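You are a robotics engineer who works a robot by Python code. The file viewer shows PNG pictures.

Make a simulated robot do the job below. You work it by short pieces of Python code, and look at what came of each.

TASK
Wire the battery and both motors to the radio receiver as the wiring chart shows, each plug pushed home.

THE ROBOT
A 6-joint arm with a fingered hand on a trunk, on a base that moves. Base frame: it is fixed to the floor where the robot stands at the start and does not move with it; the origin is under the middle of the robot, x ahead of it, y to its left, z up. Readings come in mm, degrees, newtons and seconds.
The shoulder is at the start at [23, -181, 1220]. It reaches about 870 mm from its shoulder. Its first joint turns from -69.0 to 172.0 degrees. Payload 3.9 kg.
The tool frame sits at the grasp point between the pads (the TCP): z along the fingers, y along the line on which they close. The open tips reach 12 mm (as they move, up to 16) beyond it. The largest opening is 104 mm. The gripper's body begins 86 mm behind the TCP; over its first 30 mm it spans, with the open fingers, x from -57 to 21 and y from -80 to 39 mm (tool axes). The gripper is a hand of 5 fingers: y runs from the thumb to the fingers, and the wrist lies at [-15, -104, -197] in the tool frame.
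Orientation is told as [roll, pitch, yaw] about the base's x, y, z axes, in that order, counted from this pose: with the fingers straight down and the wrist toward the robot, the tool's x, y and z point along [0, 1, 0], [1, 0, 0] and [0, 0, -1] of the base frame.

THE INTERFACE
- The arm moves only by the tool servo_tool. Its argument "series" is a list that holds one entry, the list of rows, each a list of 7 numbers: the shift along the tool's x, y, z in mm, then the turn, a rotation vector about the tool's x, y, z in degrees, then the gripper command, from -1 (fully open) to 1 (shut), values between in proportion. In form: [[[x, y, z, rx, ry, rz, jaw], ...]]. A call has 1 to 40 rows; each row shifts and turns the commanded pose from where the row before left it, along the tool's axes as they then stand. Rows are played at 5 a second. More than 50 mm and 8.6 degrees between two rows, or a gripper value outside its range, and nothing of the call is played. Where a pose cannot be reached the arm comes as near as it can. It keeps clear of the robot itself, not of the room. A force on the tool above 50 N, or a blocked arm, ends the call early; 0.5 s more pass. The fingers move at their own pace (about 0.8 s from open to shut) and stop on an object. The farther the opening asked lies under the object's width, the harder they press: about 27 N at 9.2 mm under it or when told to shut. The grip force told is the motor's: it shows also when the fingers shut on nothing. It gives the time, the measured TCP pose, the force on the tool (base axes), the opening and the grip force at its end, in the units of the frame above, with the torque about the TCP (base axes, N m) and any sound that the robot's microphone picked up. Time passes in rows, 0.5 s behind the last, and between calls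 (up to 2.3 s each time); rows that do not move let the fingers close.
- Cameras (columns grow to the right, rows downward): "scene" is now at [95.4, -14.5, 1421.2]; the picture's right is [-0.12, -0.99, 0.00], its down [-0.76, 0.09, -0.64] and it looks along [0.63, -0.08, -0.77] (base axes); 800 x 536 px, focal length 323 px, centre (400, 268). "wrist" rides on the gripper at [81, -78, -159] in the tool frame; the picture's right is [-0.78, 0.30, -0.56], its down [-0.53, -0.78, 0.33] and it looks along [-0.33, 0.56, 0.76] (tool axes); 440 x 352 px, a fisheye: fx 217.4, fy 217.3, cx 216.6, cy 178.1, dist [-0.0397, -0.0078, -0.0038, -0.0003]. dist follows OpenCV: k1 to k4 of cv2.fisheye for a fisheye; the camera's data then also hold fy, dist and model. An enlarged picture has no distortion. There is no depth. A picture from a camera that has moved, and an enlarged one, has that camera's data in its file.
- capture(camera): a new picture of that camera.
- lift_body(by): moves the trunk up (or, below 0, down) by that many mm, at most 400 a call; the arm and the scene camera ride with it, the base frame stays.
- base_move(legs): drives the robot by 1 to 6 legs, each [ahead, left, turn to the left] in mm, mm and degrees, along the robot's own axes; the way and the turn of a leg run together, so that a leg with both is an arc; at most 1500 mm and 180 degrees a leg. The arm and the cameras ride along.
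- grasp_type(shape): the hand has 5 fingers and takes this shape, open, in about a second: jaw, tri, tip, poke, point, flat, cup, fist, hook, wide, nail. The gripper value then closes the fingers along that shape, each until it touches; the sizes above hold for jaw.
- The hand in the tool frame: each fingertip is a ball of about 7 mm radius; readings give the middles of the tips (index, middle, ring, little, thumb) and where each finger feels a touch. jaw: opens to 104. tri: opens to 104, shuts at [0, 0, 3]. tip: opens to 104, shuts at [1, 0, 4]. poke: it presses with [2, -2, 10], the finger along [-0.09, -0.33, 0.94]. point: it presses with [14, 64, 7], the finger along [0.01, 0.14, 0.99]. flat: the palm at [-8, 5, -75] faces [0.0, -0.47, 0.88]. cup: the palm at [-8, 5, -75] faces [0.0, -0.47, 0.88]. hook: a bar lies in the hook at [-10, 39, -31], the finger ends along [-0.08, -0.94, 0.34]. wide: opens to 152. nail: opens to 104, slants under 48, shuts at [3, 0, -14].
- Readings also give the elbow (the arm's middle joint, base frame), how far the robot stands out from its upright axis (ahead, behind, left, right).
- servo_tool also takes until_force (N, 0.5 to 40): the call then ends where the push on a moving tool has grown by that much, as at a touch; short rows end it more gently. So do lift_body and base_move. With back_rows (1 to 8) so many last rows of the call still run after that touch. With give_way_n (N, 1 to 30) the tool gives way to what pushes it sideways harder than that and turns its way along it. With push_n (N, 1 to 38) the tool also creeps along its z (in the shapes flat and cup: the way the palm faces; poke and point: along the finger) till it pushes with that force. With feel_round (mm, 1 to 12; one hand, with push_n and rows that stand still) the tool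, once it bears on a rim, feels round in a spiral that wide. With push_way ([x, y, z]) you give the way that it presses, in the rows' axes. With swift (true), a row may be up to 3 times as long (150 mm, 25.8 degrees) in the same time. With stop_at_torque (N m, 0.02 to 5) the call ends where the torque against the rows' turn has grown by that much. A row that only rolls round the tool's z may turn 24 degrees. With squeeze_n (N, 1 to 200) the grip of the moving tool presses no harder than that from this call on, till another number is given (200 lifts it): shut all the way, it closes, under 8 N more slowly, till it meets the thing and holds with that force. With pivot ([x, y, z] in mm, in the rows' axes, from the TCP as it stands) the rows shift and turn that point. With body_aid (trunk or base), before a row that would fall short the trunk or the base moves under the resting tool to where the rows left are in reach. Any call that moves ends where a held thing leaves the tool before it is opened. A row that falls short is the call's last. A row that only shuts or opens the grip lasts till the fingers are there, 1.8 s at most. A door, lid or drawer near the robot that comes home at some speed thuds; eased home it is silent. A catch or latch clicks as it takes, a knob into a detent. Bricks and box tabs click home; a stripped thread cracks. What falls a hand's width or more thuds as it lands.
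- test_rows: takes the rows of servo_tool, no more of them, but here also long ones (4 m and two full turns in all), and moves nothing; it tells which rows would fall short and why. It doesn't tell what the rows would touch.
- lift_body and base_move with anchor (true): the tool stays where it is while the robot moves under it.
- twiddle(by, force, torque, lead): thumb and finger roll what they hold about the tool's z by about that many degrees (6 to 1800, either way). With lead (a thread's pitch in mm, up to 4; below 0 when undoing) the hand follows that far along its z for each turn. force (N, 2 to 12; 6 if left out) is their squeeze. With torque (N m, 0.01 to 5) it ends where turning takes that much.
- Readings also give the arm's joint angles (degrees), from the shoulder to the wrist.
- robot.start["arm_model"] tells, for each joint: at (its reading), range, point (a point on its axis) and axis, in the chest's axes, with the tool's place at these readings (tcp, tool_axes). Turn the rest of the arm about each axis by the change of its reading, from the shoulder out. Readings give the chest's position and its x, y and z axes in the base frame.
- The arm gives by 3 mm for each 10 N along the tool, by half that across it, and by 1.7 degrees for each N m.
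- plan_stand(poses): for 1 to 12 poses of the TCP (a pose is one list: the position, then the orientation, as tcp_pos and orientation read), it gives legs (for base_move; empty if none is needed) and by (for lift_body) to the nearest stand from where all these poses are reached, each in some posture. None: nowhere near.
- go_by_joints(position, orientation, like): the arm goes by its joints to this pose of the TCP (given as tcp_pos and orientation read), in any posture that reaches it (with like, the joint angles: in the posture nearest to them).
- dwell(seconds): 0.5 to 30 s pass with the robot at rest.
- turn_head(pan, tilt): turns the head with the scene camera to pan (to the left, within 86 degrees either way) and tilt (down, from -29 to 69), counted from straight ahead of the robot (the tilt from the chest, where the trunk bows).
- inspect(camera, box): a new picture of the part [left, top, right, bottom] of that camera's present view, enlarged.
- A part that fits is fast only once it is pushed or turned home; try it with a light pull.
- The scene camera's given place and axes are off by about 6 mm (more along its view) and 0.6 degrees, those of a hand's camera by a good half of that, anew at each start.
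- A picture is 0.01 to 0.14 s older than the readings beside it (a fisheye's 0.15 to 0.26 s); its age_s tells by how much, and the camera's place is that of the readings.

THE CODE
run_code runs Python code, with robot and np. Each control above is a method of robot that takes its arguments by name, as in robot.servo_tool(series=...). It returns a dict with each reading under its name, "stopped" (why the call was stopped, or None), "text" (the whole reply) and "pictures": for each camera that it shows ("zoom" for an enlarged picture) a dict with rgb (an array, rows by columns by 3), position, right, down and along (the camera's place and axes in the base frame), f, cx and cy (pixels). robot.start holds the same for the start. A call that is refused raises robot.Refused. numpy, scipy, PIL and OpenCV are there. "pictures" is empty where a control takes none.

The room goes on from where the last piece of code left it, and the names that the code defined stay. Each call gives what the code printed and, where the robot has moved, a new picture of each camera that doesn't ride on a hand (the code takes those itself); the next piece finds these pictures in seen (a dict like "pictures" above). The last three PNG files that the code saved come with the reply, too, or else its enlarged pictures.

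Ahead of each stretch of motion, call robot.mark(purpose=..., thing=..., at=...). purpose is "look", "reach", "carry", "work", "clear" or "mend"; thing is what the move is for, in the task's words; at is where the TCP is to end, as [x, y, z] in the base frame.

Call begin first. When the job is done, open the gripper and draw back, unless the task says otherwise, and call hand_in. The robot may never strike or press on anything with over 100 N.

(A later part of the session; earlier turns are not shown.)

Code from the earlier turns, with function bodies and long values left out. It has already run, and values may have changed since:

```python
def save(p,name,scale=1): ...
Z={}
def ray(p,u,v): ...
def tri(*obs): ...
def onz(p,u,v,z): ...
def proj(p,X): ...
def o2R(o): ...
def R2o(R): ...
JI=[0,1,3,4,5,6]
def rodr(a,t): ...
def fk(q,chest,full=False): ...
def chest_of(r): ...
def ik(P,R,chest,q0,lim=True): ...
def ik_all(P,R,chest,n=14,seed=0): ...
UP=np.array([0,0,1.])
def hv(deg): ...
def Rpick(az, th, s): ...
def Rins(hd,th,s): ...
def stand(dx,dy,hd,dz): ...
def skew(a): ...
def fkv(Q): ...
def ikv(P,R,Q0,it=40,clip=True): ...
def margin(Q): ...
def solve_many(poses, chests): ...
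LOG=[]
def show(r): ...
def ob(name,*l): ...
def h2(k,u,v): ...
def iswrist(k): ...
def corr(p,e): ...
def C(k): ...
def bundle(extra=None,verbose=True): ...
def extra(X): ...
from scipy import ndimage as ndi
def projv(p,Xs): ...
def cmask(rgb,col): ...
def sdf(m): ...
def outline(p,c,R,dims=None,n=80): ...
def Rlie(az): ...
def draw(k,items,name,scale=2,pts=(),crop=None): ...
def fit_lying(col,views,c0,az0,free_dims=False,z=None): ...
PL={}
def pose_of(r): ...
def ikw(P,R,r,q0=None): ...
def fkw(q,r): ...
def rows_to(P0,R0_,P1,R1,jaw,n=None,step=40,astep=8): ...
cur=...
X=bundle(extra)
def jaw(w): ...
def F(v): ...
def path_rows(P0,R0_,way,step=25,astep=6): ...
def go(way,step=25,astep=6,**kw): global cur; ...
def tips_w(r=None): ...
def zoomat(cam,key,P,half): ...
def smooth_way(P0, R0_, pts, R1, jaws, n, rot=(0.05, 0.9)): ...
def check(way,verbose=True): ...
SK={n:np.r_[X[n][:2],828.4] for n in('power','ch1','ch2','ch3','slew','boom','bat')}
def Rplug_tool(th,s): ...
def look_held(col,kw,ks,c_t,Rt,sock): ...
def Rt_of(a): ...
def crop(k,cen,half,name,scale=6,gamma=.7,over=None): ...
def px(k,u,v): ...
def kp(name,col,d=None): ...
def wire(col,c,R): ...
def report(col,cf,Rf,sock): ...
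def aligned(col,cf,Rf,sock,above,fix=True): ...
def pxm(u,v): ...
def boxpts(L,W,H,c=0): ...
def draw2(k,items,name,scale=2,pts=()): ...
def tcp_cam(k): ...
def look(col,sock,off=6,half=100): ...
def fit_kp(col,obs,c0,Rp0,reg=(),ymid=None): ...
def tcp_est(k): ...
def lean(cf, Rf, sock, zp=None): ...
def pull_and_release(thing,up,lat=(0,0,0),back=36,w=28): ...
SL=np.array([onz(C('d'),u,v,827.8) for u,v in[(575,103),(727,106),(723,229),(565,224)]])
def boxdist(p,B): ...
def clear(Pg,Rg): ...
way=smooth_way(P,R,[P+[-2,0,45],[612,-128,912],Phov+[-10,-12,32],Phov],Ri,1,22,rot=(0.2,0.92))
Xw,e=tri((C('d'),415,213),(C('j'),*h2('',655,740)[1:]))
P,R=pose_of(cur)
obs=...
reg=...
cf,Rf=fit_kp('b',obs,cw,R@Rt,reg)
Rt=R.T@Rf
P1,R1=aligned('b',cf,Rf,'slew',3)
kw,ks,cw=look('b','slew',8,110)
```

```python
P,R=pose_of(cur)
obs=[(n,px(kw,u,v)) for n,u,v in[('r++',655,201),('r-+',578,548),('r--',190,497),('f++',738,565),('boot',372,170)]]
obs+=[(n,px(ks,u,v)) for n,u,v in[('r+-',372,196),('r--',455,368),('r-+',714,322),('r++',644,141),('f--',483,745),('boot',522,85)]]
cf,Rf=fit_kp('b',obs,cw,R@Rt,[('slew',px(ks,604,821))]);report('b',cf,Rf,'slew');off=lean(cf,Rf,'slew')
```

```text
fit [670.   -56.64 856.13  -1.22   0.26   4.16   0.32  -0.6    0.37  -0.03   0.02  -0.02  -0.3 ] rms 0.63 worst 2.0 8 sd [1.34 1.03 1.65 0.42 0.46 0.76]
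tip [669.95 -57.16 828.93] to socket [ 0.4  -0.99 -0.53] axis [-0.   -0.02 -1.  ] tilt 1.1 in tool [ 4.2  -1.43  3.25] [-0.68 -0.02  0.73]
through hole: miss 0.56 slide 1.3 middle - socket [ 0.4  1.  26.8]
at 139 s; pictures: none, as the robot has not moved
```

```python
P,R=pose_of(cur)
d=np.array([-1.0,-1.2,0])
go([(P+d-UP*1,R,1,1),(P+d-UP*26,R,1,12)],until_force=21)
kw,ks,cw=look('b','slew',4,100)
crop(ks,cw-UP*4,100,'o2.png',5,over=wire('b',SK['slew']+UP*14,R@Rt))
```

```text
stopped stopped in row 13: the force on the tool changed by as much as was asked; the commanded pose now lies on the row's line, as far along as the tool got | t 142.0 | tcp_pos [666.6, -62.8, 843.2] | orientation [41.8, -2.1, -27.6] | contact_force [-1.3, 0.4, 5.8] | torque [0.05, -0.01, -0.01] | width 6.1 | grasp_force 26.5 | joint angles [2.5, 46.6, 0.0, 95.7, 58.7, -39.8, 39.5] | 
{'touch': [[0.4, 6.1, 3.8], None, None, None, [2.2, -7.5, 3.5]], "joints allow a turn about the tool's z of": [110.0, -80.0], 'heard': 'snap', 'stopped in row 13': "the force on the tool changed by as much as was asked; the commanded pose now lies on the row's line, as far along as the tool got"}
 err [-1.2  0.4 13.4] [-0.2 -0.6  0.2] tips [1.9, 9.7, 4.3] [2.5, -11.1, 2.6]
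w41 s41 socket at [501.2 625. ]
at 142 s; pictures: scene, o1.png, o2.png
```

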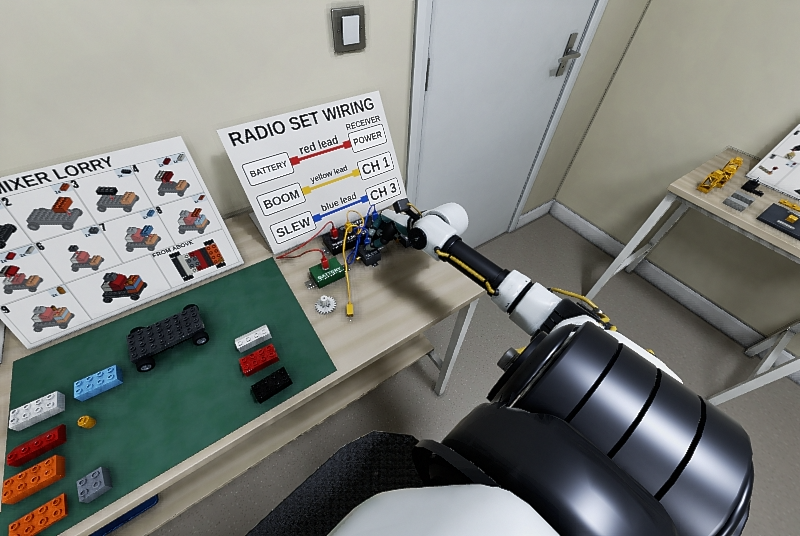

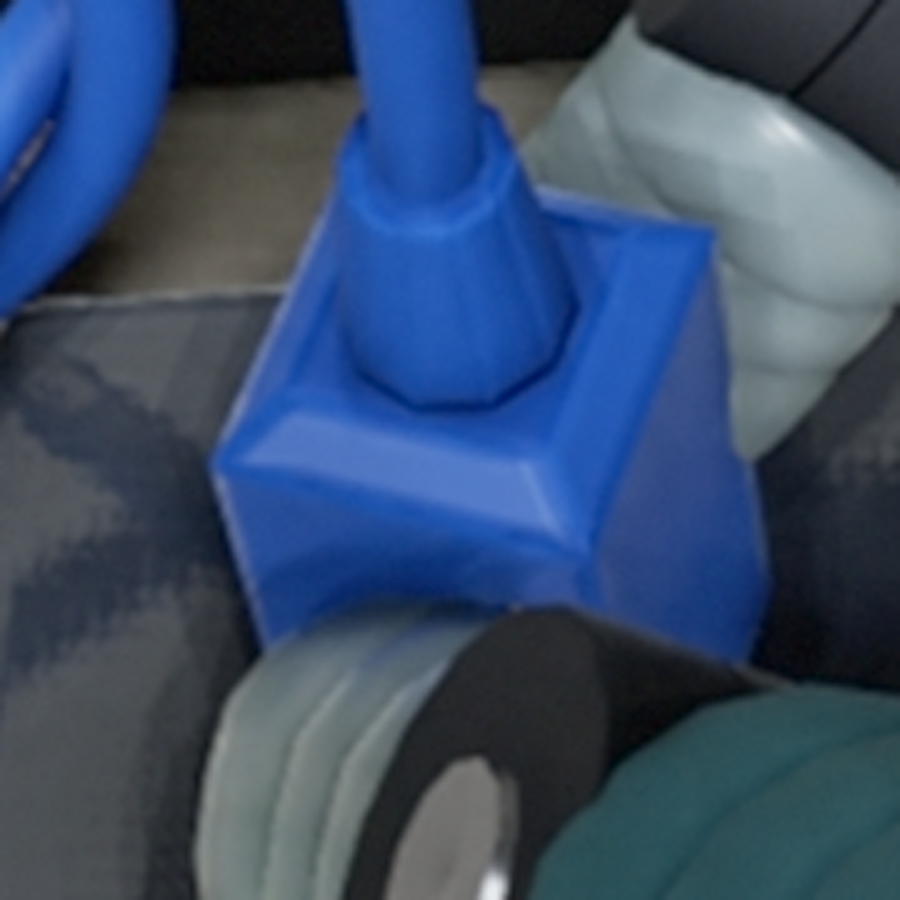

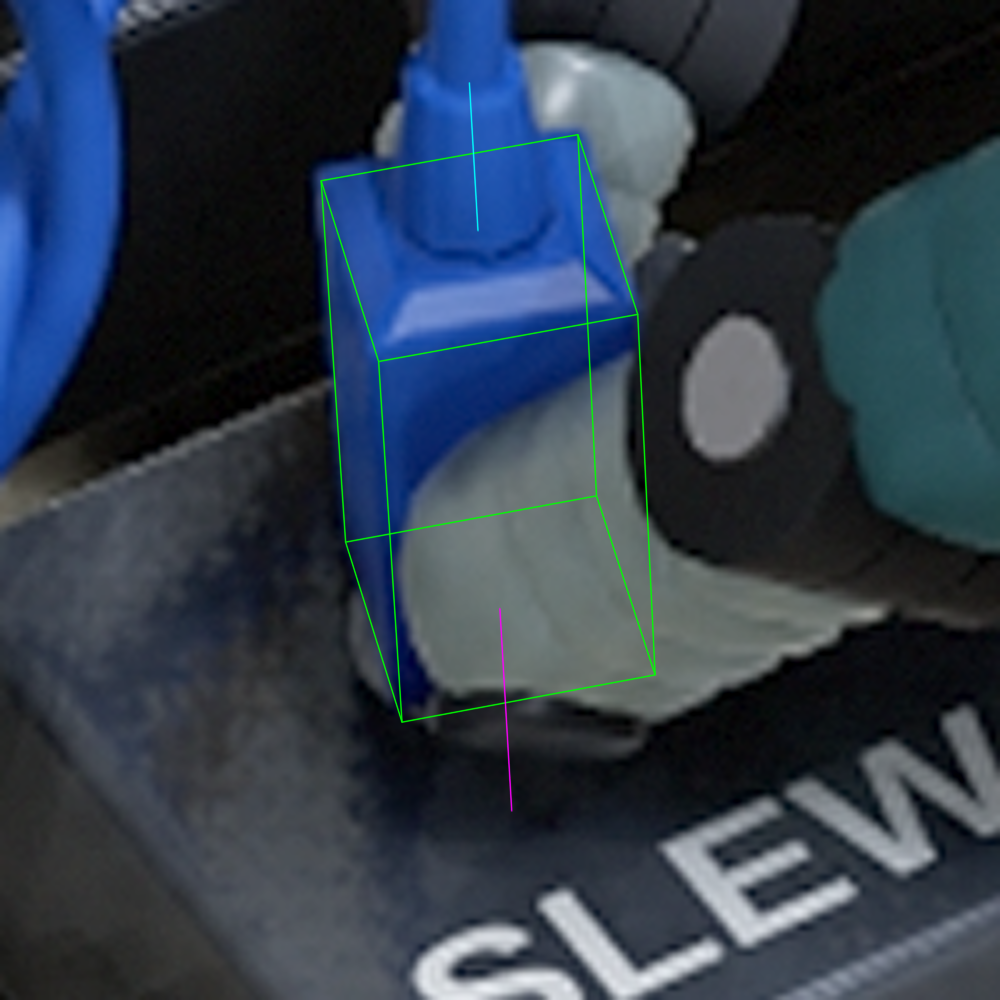

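```python
done=pull_and_release('blue lead plug in SLEW',8,(-.3,0,0),back=40);print(done)
Z['s70']=robot.inspect(camera='scene',box=[290,200,450,335])['pictures']['zoom'];save(Z['s70'],'o2.png',2)
zoomat('scene','y5',np.array([570,90,806.]),28)
m=cmask(Z['y5']['rgb'],'y');m=ndi.binary_opening(m,iterations=12);vv,uu=np.nonzero(m);c0=onz(C('y5'),uu.mean(),vv.mean(),806.5);print(c0)
x,e=fit_lying('y',['y5'],c0,145,z=806.5);print(x,e);PL['yn']=(x[:3],x[3])
draw2('y5',[('y',x[:3],Rlie(x[3]))],'o1.png',1,pts=[(X['gear'],2)])
Z['w70']=robot.capture(camera='wrist')['pictures']['wrist'];zoomat('wrist','w71',np.array([700,-30,850.]),75);save(Z['w71'],'o3.png',2)
```

```text
stopped None | t 143.3 | tcp_pos [666.9, -62.4, 844.8] | orientation [41.5, -1.5, -27.8] | contact_force [-1.3, 1.4, -8.3] | torque [-0.01, 0.01, 0.03] | width 5.4 | grasp_force 26.7 | joint angles [2.1, 47.0, 0.0, 96.7, 57.9, -40.4, 41.1] | 
{'touch': [[0.6, 6.8, 3.7], None, None, None, [-0.1, -5.9, 2.5]], "joints allow a turn about the tool's z of": [100.0, -80.0]}
 err [ 0.6  0.4 -6.4] [ 0.   0.7 -0.2] tips [1.9, 9.7, 4.3] [0.2, -11.1, 2.9]
stopped None | t 145.4 | tcp_pos [654.2, -85.1, 882.1] | orientation [41.6, -1.6, -27.7] | contact_force [-0.6, -0.7, 0.3] | torque [0.0, 0.03, 0.0] | width 27.8 | grasp_force 0.1 | joint angles [-2.7, 58.2, 0.0, 100.1, 64.5, -35.7, 46.0] | 
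{"joints allow a turn about the tool's z of": [90.0, -10.0]}
 err [0.4 0.4 4.4] [ 0.  -0.1  0.1] tips [-0.4, 20.7, 3.7] [0.2, -22.7, 2.8]
True
[568.1  77.3 806.5]
[566.1  78.7 806.5 144.3] 0.1041932104104912
at 145 s; pictures: scene, o2.png, o1.png, o3.png
```

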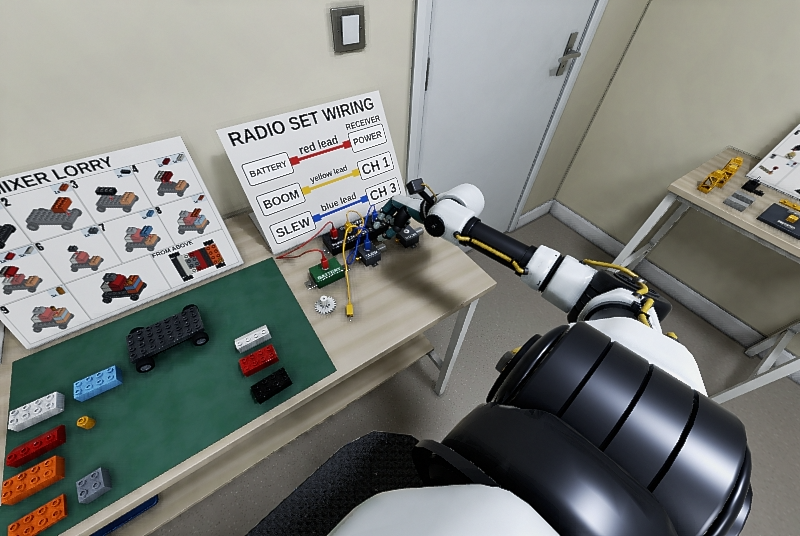

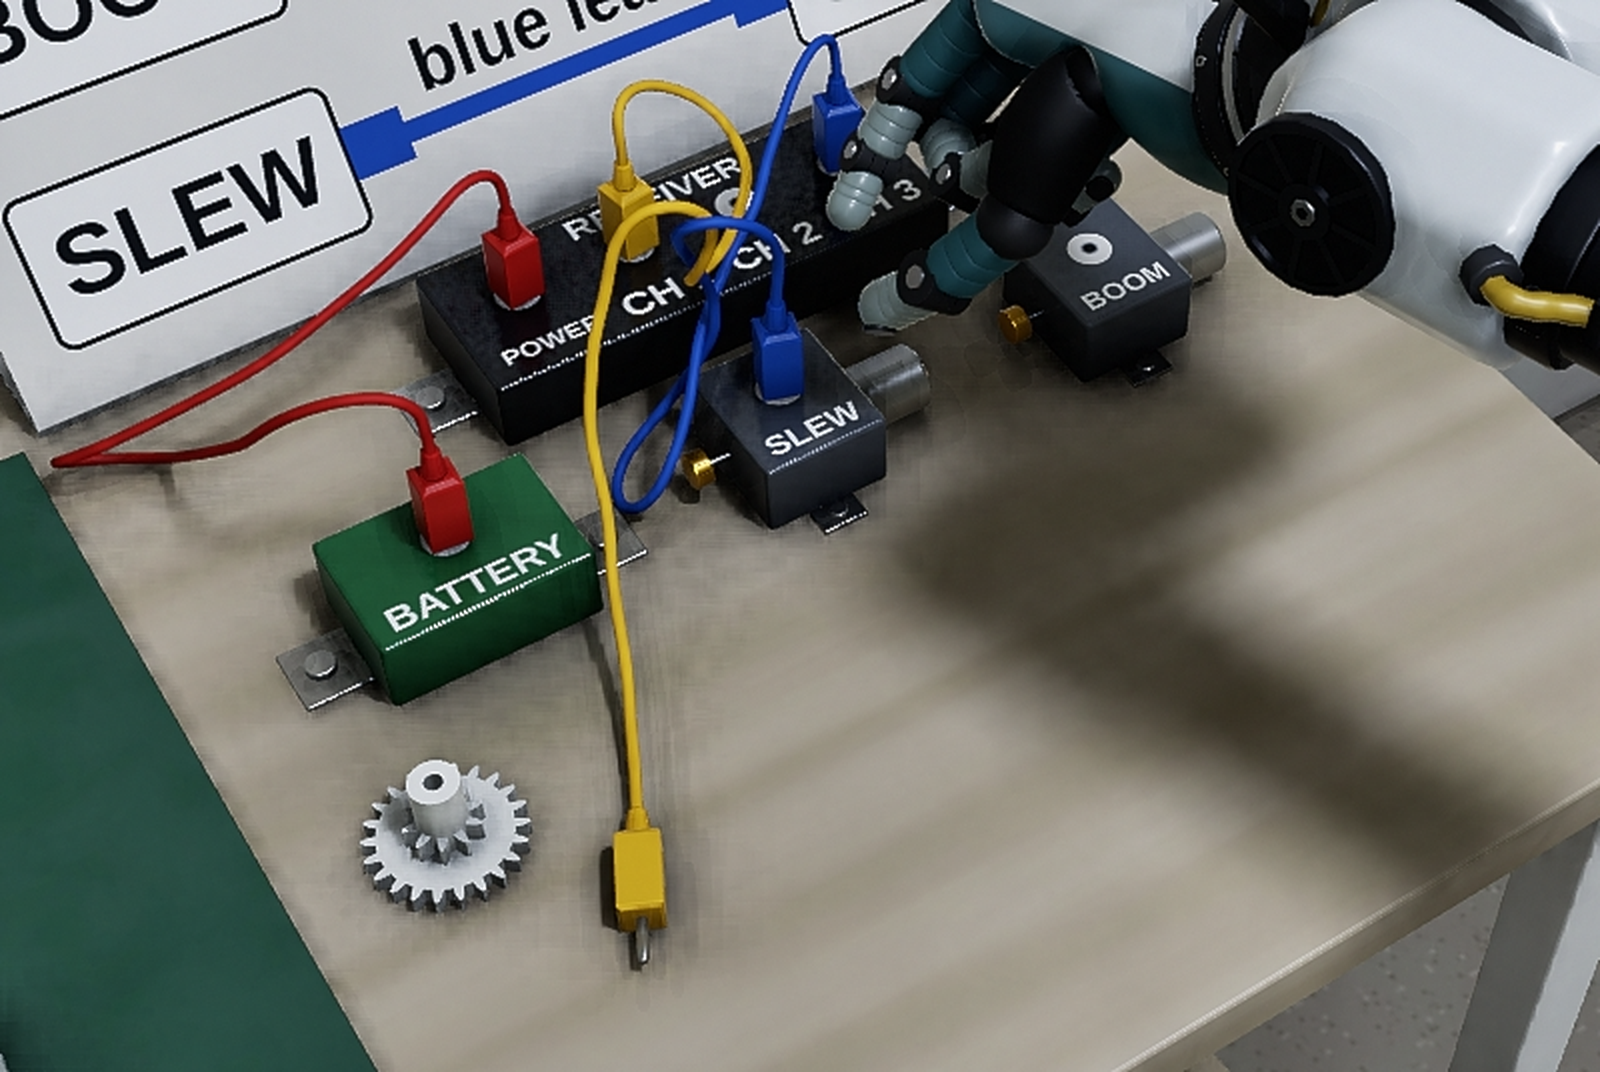

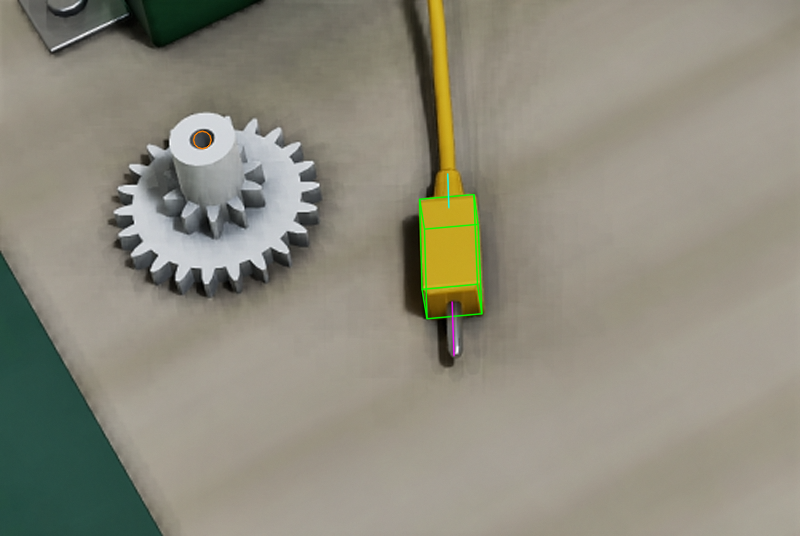

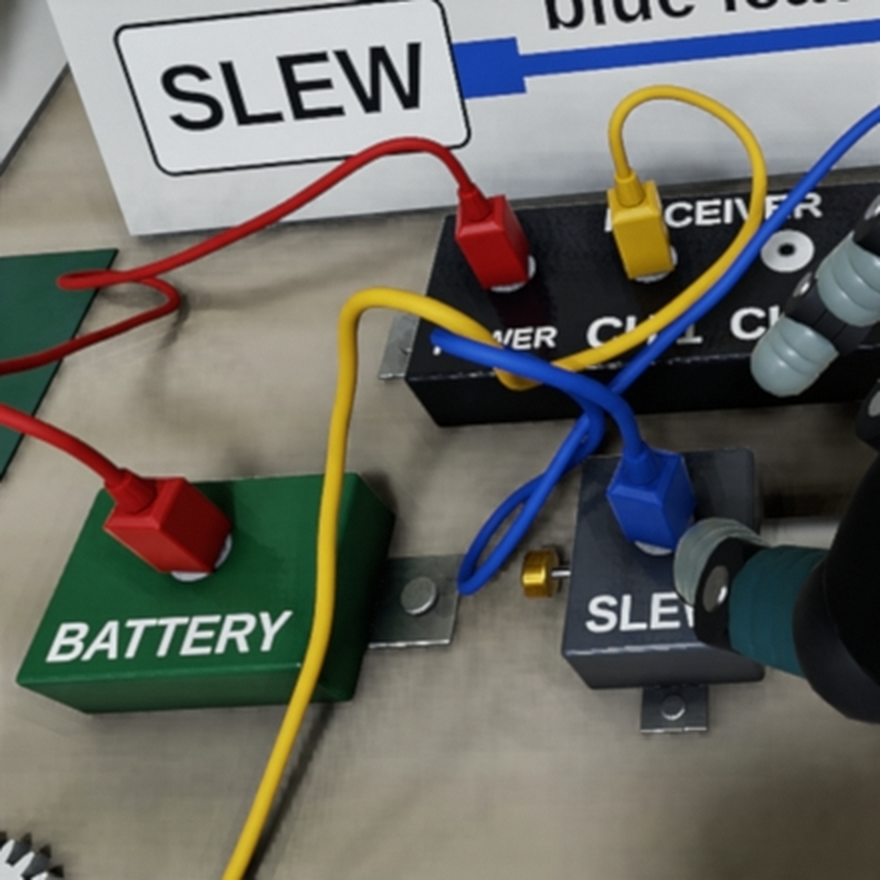

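```python
def rec(t): return [r_ for r_ in LOG if abs(r_['t']-t)<.15][0]
def tri_tool(l):
    A=np.zeros((3,3));b=np.zeros(3)
    for t,k,u,v in l:
        P_,R_=pose_of(rec(t));o,d=ray(C(k),u,v);o=R_.T@(o-P_);d=R_.T@d;M=np.eye(3)-np.outer(d,d);A+=M;b+=M@o
    return np.linalg.solve(A,b)
print('little PIP disc',tri_tool([(95.0,'r2',417,32),(127.3,*h2('b3',813,124)),(120.0,*h2('b2',1130,70))]))
print('little DIP disc',tri_tool([(95.0,'r2',385,93),(127.3,*h2('b3',792,246)),(120.0,*h2('b2',1068,157))]))
BA=np.array([[713.2,86,828],[702,15,828],[653,22,828],[663.8,93,828]])
BA=np.array([onz(C('d'),u,v,827.8) for u,v in[(141,93),(377,98),(373,221),(111,216)]]);print(BA)
SPH=[([-44,22,-52],10),([-44,0,-50],9),([-46,26,-68],11),([-46,27,-85],13),([-45,5,-100],14),([-40,-20,-120],18),([-26,26,-42],10),([-28,32,-80],13),([-8,28,-36],10),([6,31,-35],9),([1,24,-10],8),([10,33,-78],12),([0,17,4],7)]
c,az=PL['yn']
for azh in(144,134,124):
    for th in(47,52,56,60):
        Rg=Rpick(azh,th,1);Pg=c+UP*1-Rg@np.array([0,0,3.8])
        W_=[(Pg+Rg@np.array(p),r_) for p,r_ in SPH]
        print(azh,th,'bat %.0f'%min(boxdist(p,BA)-r_ for p,r_ in W_),'gear %.0f'%min(np.hypot(*(p-X['gear'])[:2])-r_-(22 if p[2]-r_<808 else 12) for p,r_ in W_),ikw(Pg,Rg,cur,[1,40,104,85,-65,0]),'wrist',Pg+Rg@np.array([-15,-104,-197]))
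for th in(52,56,60):
    for hd in(-20,-5,5,12):
        print(th,hd,ikw(SK['boom']+UP*15,Rins(hd,th,1),cur,[25,50,60,100,-80,-135]))
```

```text
little PIP disc [-52.   15.5 -44.8]
little DIP disc [-43.9  -3.3 -47.3]
[[711.6  85.7 827.8]
 [701.2  17.8 827.8]
 [652.3  20.5 827.8]
 [663.2  93.1 827.8]]
144 47 bat -2 gear 2 (array([  29.7,   28.3,   70. ,   80.5, -108.5,  -34.8]), np.float64(3.6040670693345197e-13)) wrist [624.7 -92.4 944.1]
144 52 bat 2 gear 2 (array([  26.5,   29.2,   76.8,   79.7, -105.7,  -34.5]), np.float64(3.4244969342085587e-13)) wrist [614.6 -85.1 956.5]
144 56 bat 7 gear 2 (array([  24.1,   29.9,   81.8,   78.7, -103.4,  -34.5]), np.float64(1.7268072486269897e-13)) wrist [605.9 -78.8 965.6]
144 60 bat 13 gear -0 (array([  21.8,   30.6,   86.4,   77.3, -101.1,  -34.6]), np.float64(3.6998290826254337e-13)) wrist [596.7 -72.1 973.9]
134 47 bat 0 gear 7 (array([ 22.8,  32.5,  78.1,  85.8, -98.4, -26.6]), np.float64(3.8439684177803904e-13)) wrist [ 594.1 -100.   944.1]
134 52 bat 5 gear 6 (array([ 20.1,  33.3,  84. ,  83.6, -95.6, -26.3]), np.float64(1.001242591754472e-13)) wrist [585.4 -91.  956.5]
134 56 bat 10 gear 5 (array([ 18. ,  33.8,  88.4,  81.6, -93.5, -26.1]), np.float64(3.6979376494228517e-13)) wrist [577.9 -83.3 965.6]
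134 60 bat 15 gear 5 (array([ 16. ,  34.2,  92.6,  79.2, -91.4, -26. ]), np.float64(3.623888244314004e-13)) wrist [570.1 -75.1 973.9]
124 47 bat 6 gear 12 (array([ 15.5,  36.7,  85.9,  89.1, -87. , -18.8]), np.float64(3.461080665515063e-13)) wrist [ 562.6 -102.1  944.1]
124 52 bat 11 gear 11 (array([ 13.3,  37.2,  91.1,  85.6, -84.6, -18.1]), np.float64(3.120870513557204e-13)) wrist [555.6 -91.8 956.5]
124 56 bat 14 gear 10 (array([ 11.5,  37.4,  95. ,  82.5, -82.8, -17.5]), np.float64(2.833331390836697e-13)) wrist [549.6 -82.9 965.6]
124 60 bat 19 gear 9 (array([  9.9,  37.5,  98.7,  79. , -81.2, -17. ]), np.float64(3.131537675629657e-13)) wrist [543.3 -73.5 973.9]
52 -20 (array([   1.1,   61.4,   83.6,  107.2,  -37.7, -119.5]), np.float64(5.319887996912462e-13))
52 -5 (array([  14.8,   57.2,   67.1,  112. ,  -62.5, -138.8]), np.float64(3.7111262469362735e-13))
52 5 (array([  28.1,   52.7,   52.1,  106. ,  -80.2, -149.1]), np.float64(2.182289132438954e-13))
52 12 (array([  43.6,   48.6,   33.2,   94.9,  -93. , -160.5]), np.float64(2.2561499204717178e-13))
56 -20 (array([  -1.1,   62.1,   83.8,  112.9,  -33.5, -126.7]), np.float64(4.1029662108199935e-13))
56 -5 (array([  12.7,   57.8,   67. ,  117.1,  -59.7, -144.5]), np.float64(5.78815687249398e-13))
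56 5 (array([  26.2,   53.3,   51.7,  110.5,  -78.4, -153.7]), np.float64(2.1682439935297338e-13))
56 12 (array([  42.7,   49.1,   31.8,   98.6,  -92.3, -164.7]), np.float64(3.0465186046754053e-13))
60 -20 (array([  -2.6,   62.5,   83.4,  120. ,  -30.5, -135.5]), np.float64(3.860949391908963e-13))
60 -5 (array([  11.1,   58.1,   66.3,  122.3,  -57.8, -150.8]), np.float64(1.8972164220164837e-13))
60 5 (array([  25. ,   53.6,   50.7,  114.8,  -77.2, -158.7]), np.float64(3.1906751619464724e-13))
60 12 (array([  43.6,   49.1,   28. ,  101.1,  -92.4, -170.1]), np.float64(2.967156648411836e-13))
at 145 s; pictures: none, as the robot has not moved
```

```python
THA=55;azh=133.
Rg=Rpick(azh,THA,1);Pg=c-hv(az)*1.5+UP*1-Rg@np.array([0,0.5,3.8])
P,R=pose_of(cur)
way=smooth_way(P,R,[P+[-24,-4,28],[590,5,918],Pg+[3,-8,66],Pg+UP*26],Rg,jaw(23),18,rot=(0.1,0.85))
check(way)
robot.mark(purpose='reach',thing='yellow lead plug',at=F(Pg))
go(way)
zoomat('wrist','w72',c+UP*10,45);zoomat('scene','y6',c+UP*18,34)
for k in('w72','y6'):
    x,e=fit_lying('y',[k],c,az,z=806.5);print(x,e)
its=[('y',c,Rlie(az))]
draw2('w72',its,'o1.png',2,pts=[(t,7) for t in tips_w()[::4]]);draw2('y6',its,'o2.png',2,pts=[(t,7) for t in tips_w()[::4]])
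print(tcp_cam('w72'),pose_of(cur)[0],fkw(np.array(cur['joint angles'])[JI],cur)[0]+[0,-2.5,-2.6],Pg+UP*26)
```

```text
[[ 650.  -87.  888.   -4.   61.  100.   67.  -34.   46.    0. 1040.]
 [ 637.  -91.  903.   -6.   69.  100.   83.  -32.   34.    0. 1055.]
 [ 622.  -81.  917.   -5.   73.   98.  102.  -37.   15.    0. 1070.]
 [ 607.  -48.  923.   -2.   73.  100.  107.  -44.    6.    0. 1077.]
 [ 592.   -3.  920.    2.   67.  103.  103.  -54.    3.    0. 1075.]
 [ 581.   36.  906.    7.   57.  104.   97.  -67.   -1.    0. 1062.]
 [ 573.   62.  886.   12.   48.  101.   93.  -80.   -8.    0. 1043.]
 [ 570.   73.  863.   18.   40.   95.   88.  -92.  -17.    0. 1022.]
 [ 569.   75.  844.   18.   37.   92.   85.  -94.  -21.    0. 1003.]]
[568.  76. 837.  18.  36.  91.  85. -94. -22.   0. 996.]
max row 24.2 5.3 margin 21.0 max dq 13.0
every row is in reach
stopped None | t 149.6 | tcp_pos [567.9, 74.5, 836.3] | orientation [34.9, 0.0, 43.1] | contact_force [0.5, 0.0, -0.4] | torque [-0.02, -0.01, -0.03] | width 22.9 | grasp_force 0.1 | joint angles [17.9, 36.1, 0.0, 92.3, 84.3, -93.6, -21.2] | 
{"joints allow a turn about the tool's z of": [70.0, -30.0]}
 err [-0.6 -1.4 -0.3] [-0.1 -0.1  0.1] tips [-0.3, 18.2, 3.8] [0.0, -18.2, 3.5]
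[564.1  80.3 806.5 145.1] 0.20906919359357407
[566.1  78.5 806.5 143.9] 0.2121707287493432
[568.8  76.9 835.1] [567.9  74.5 836.3] [567.4  75.6 835.3] [568.5  75.9 836.6]
at 150 s; pictures: scene, o1.png, o2.png
```

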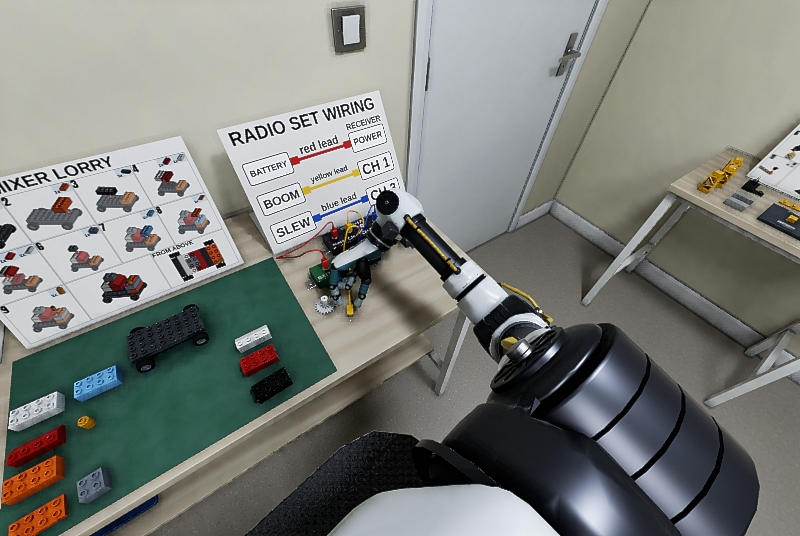

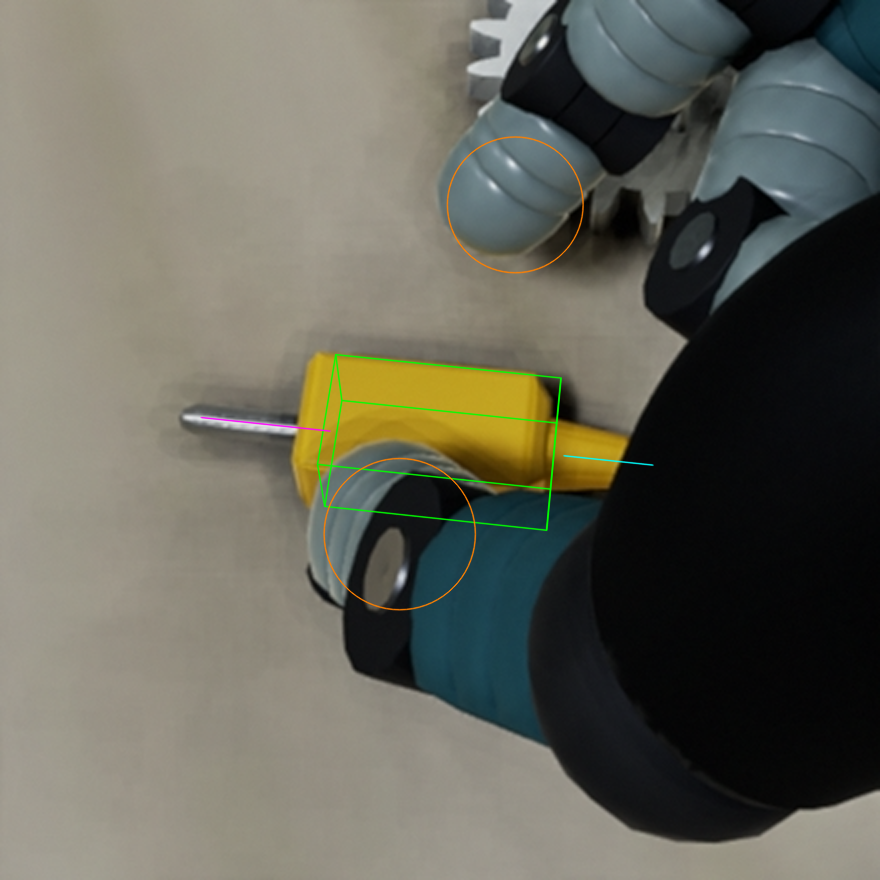

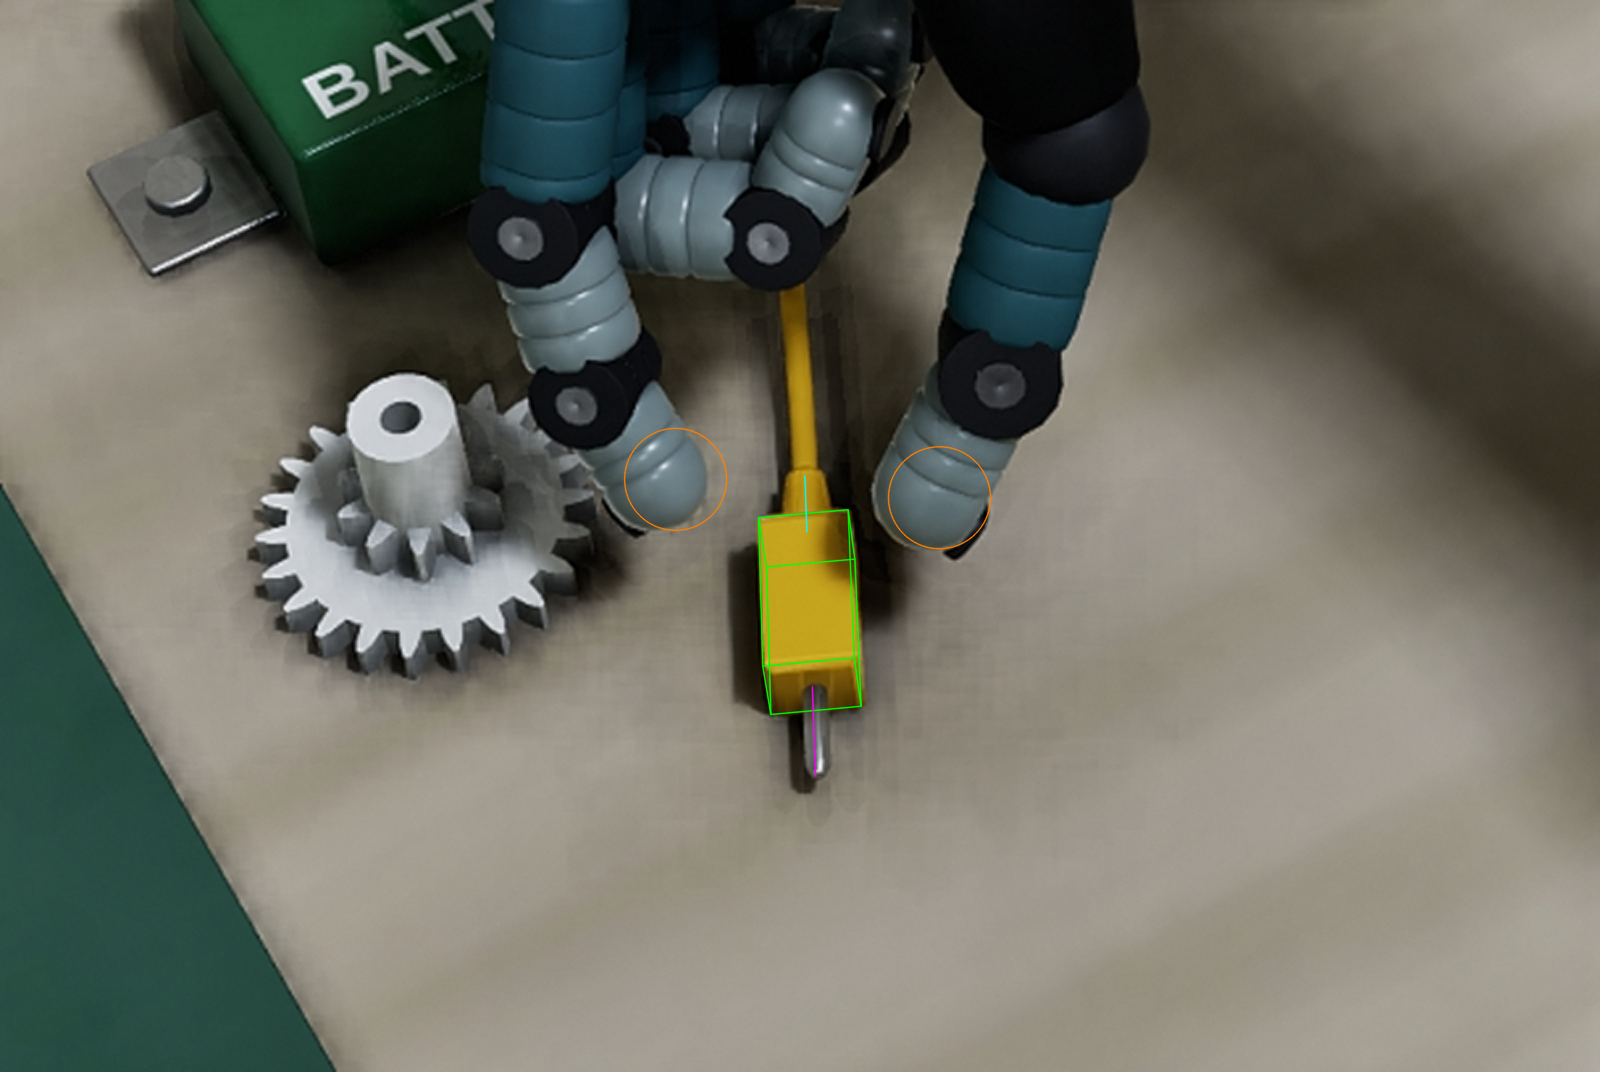

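```python
print(pose_of(cur), c, az, Pg)
```

```text
(array([567.9,  74.5, 836.3]), array([[-0.6,  0.7, -0.4],
       [ 0.6,  0.7,  0.4],
       [ 0.6,  0. , -0.8]])) [566.1  78.7 806.5] 144.28574382903986 [568.5  75.9 810.6]
at 150 s; pictures: none, as the robot has not moved
```

```python
zoomat('wrist','wq1',c,45);zoomat('scene','sq1',c,36)
crop('wq1',c,170,'o1.png',3);crop('sq1',c,180,'o2.png',3)
print(cur['fingertips'], Pg-np.array(pose_of(cur)[0]))
```

```text
[[-0.3, 18.2, 3.8], [-7.8, -3.9, -47.6], [-24.8, -7.2, -55.4], [-37.3, -7.8, -62.2], [0.0, -18.2, 3.5]] [  0.6   1.4 -25.7]
at 150 s; pictures: o1.png, o2.png
```

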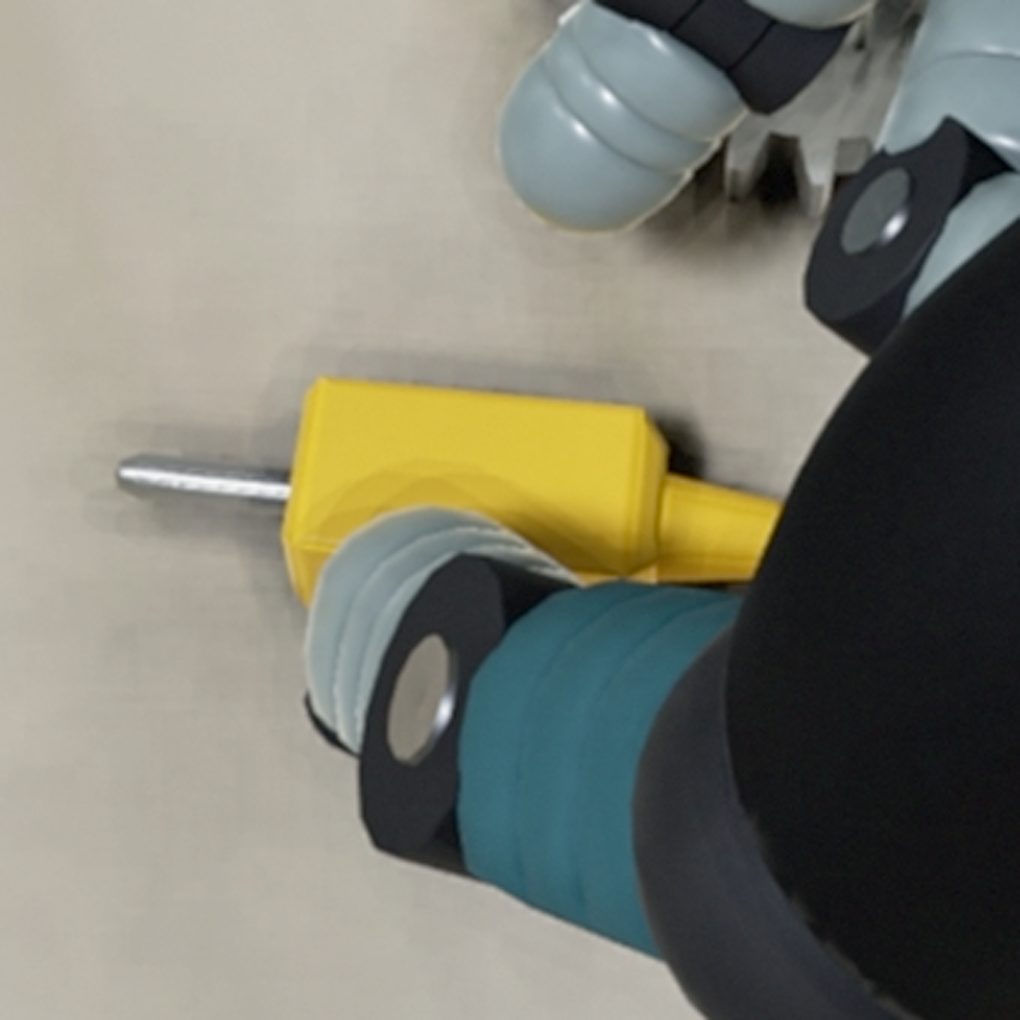

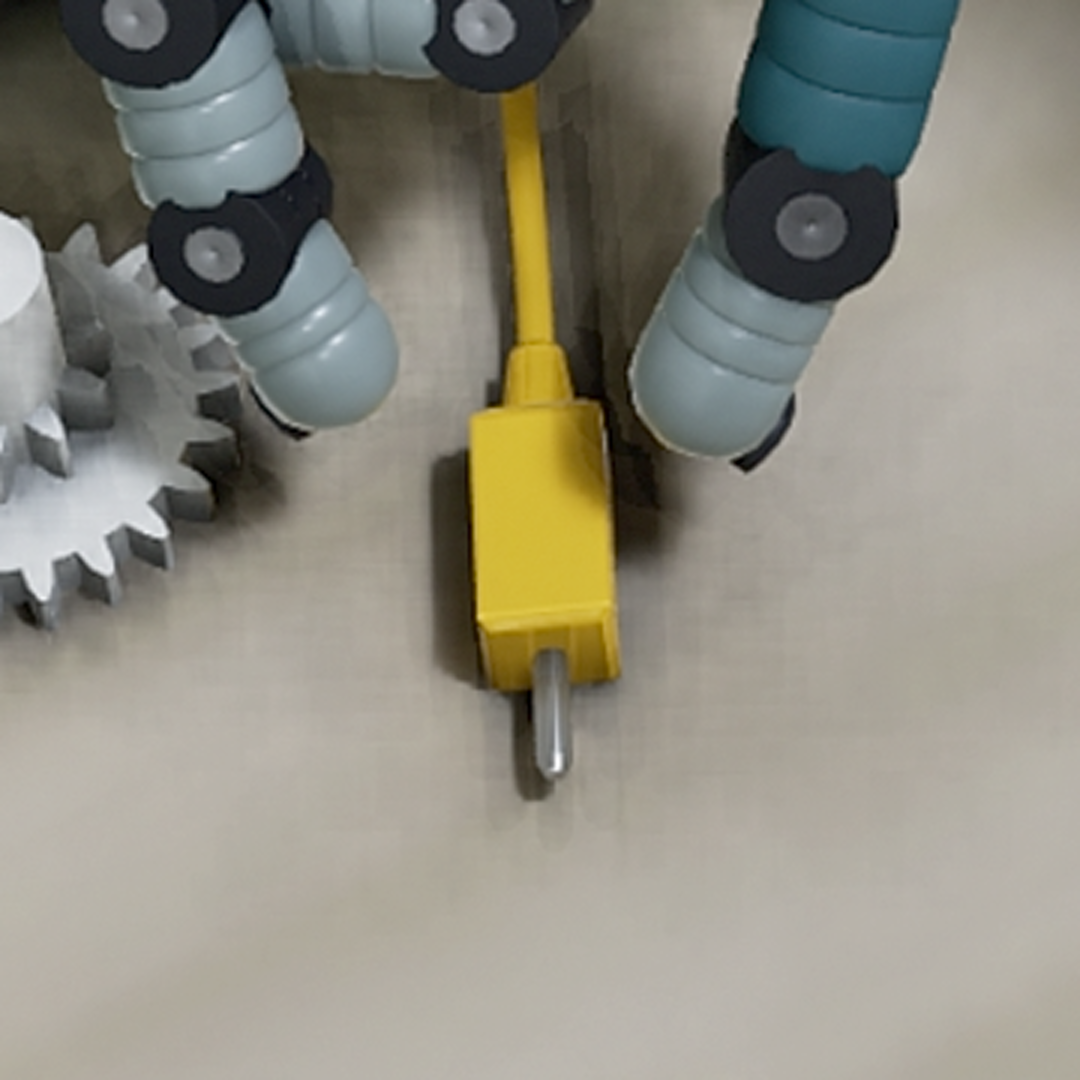

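```python
P,R=pose_of(cur);d=np.array([-0.7,-0.5,0])
robot.mark(purpose='reach',thing='yellow lead plug',at=F(P+d-UP*25))
go([(P+d-UP*19,R,jaw(21),2),(P+d-UP*29,R,jaw(21),6)],until_force=2.5)
zoomat('wrist','wq2',c,45);zoomat('scene','sq2',c,36)
crop('wq2',c,170,'o1.png',3);crop('sq2',c,180,'o2.png',3)
```

```text
stopped stopped in row 7: the force on the tool changed by as much as was asked; the commanded pose now lies on the row's line, as far along as the tool got | t 151.8 | tcp_pos [568.7, 73.8, 812.9] | orientation [34.8, 0.1, 43.1] | contact_force [-0.3, 0.2, 0.5] | torque [-0.02, -0.03, -0.02] | width 21.3 | grasp_force 0.1 | joint angles [17.8, 34.4, 0.0, 88.8, 82.5, -93.1, -24.7] | 
{"joints allow a turn about the tool's z of": [80.0, -40.0], 'stopped in row 7': "the force on the tool changed by as much as was asked; the commanded pose now lies on the row's line, as far along as the tool got"}
 err [ 1.5 -0.2  5.6] [-0.1  0.   0. ] tips [0.3, 17.6, 4.1] [-0.6, -18.0, 3.2]
at 152 s; pictures: scene, o1.png, o2.png
```

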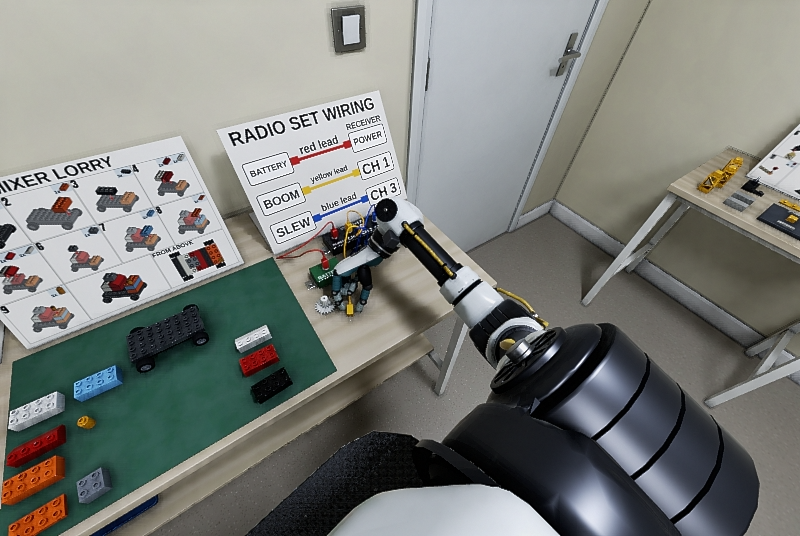

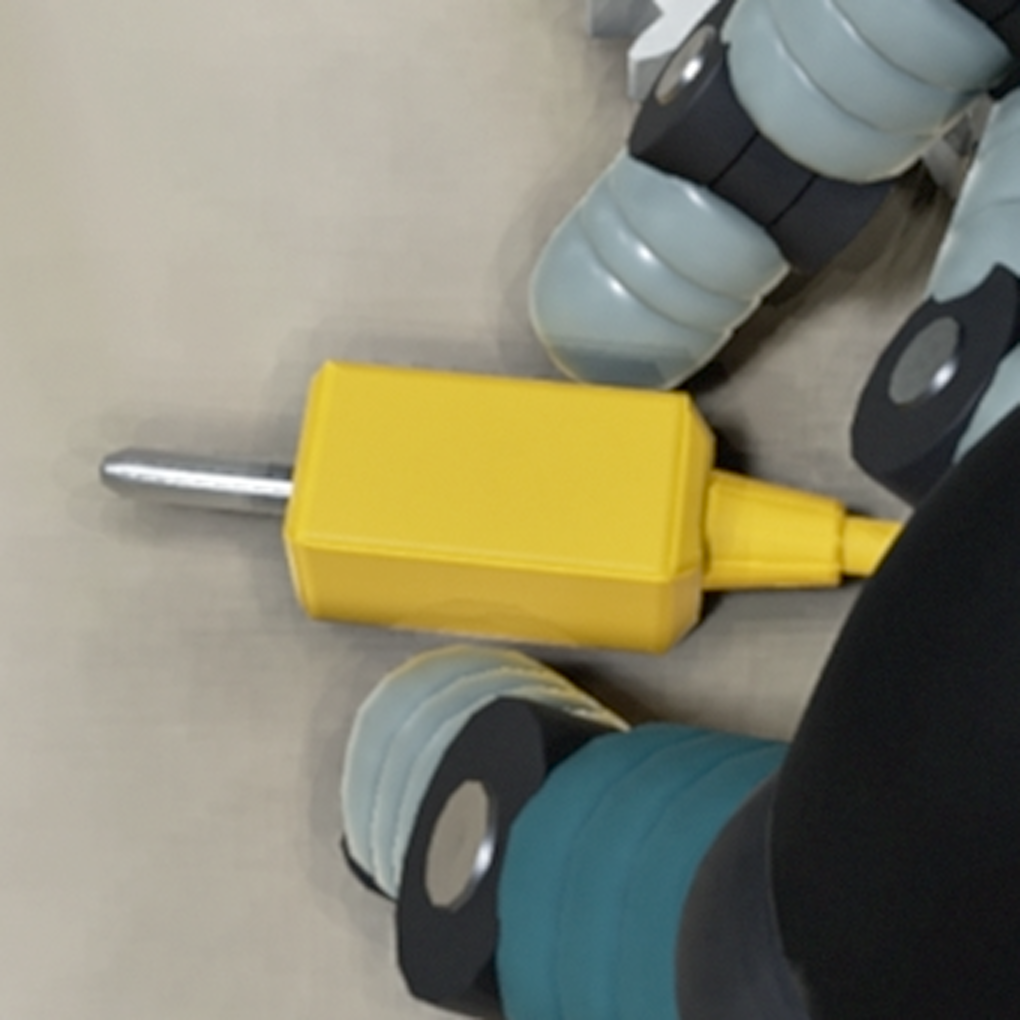

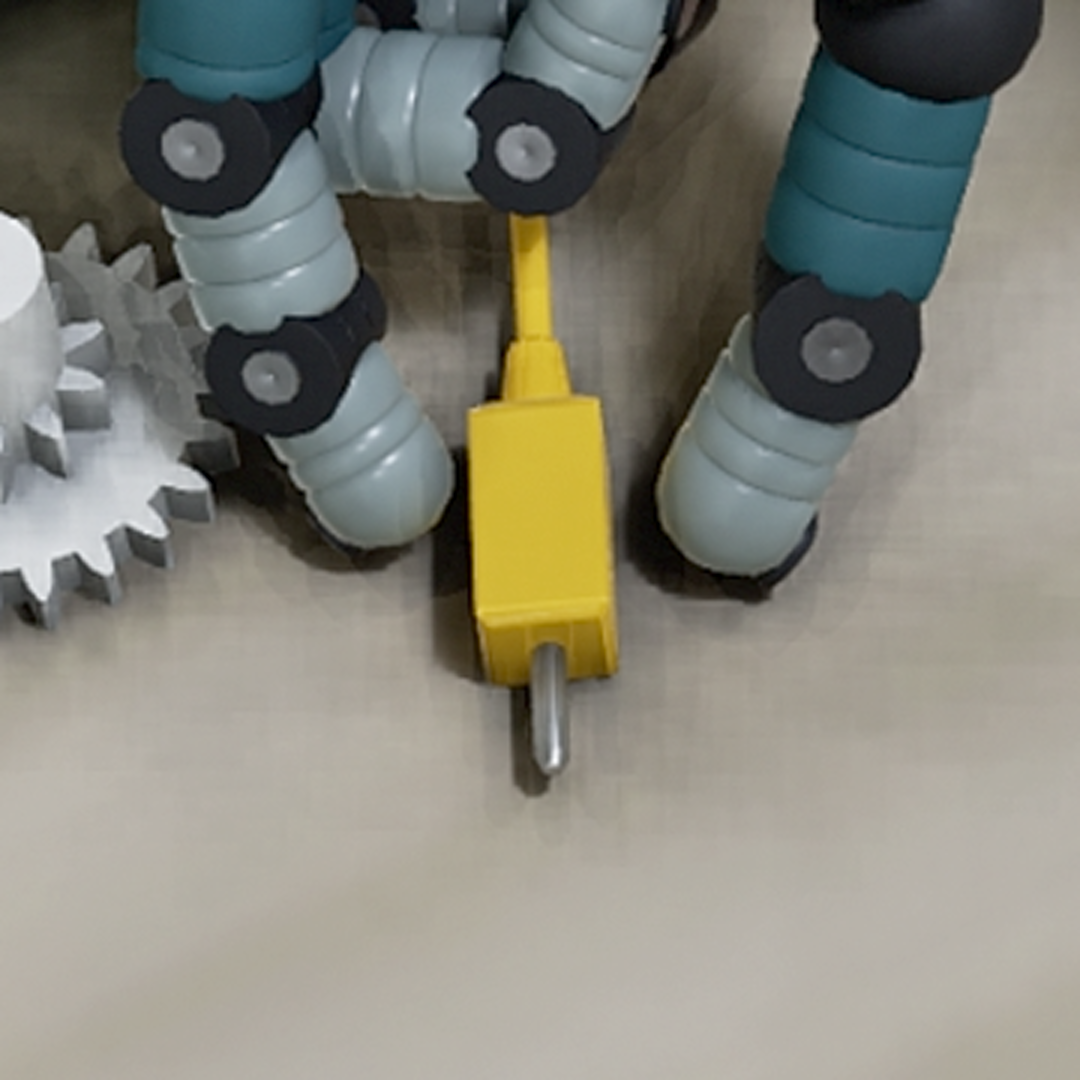

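```python
P,R=pose_of(cur)
go([(P-UP*.3,R,1,1),(P-UP*.3,R,1,2)])
zoomat('wrist','wq3',c,45);zoomat('scene','sq3',c,36)
crop('wq3',c,170,'o1.png',3);crop('sq3',c,180,'o2.png',3)
```

```text
stopped None | t 153.5 | tcp_pos [569.4, 75.0, 812.2] | orientation [34.8, 0.1, 43.1] | contact_force [-0.4, 0.6, 0.6] | torque [0.0, 0.04, 0.0] | width 5.2 | grasp_force 12.2 | joint angles [17.9, 34.2, 0.0, 88.6, 82.3, -93.2, -24.8] | 
{'mean force': [-0.3, 0.55, 1.61], 'touch': [[2.8, 7.0, 3.9], None, None, None, [0.3, -6.7, 3.4]], "joints allow a turn about the tool's z of": [80.0, -40.0]}
 err [ 0.7  1.2 -0.4] [0. 0. 0.] tips [4.2, 10.5, 4.9] [-0.1, -11.5, 3.3]
at 154 s; pictures: scene, o1.png, o2.png
```

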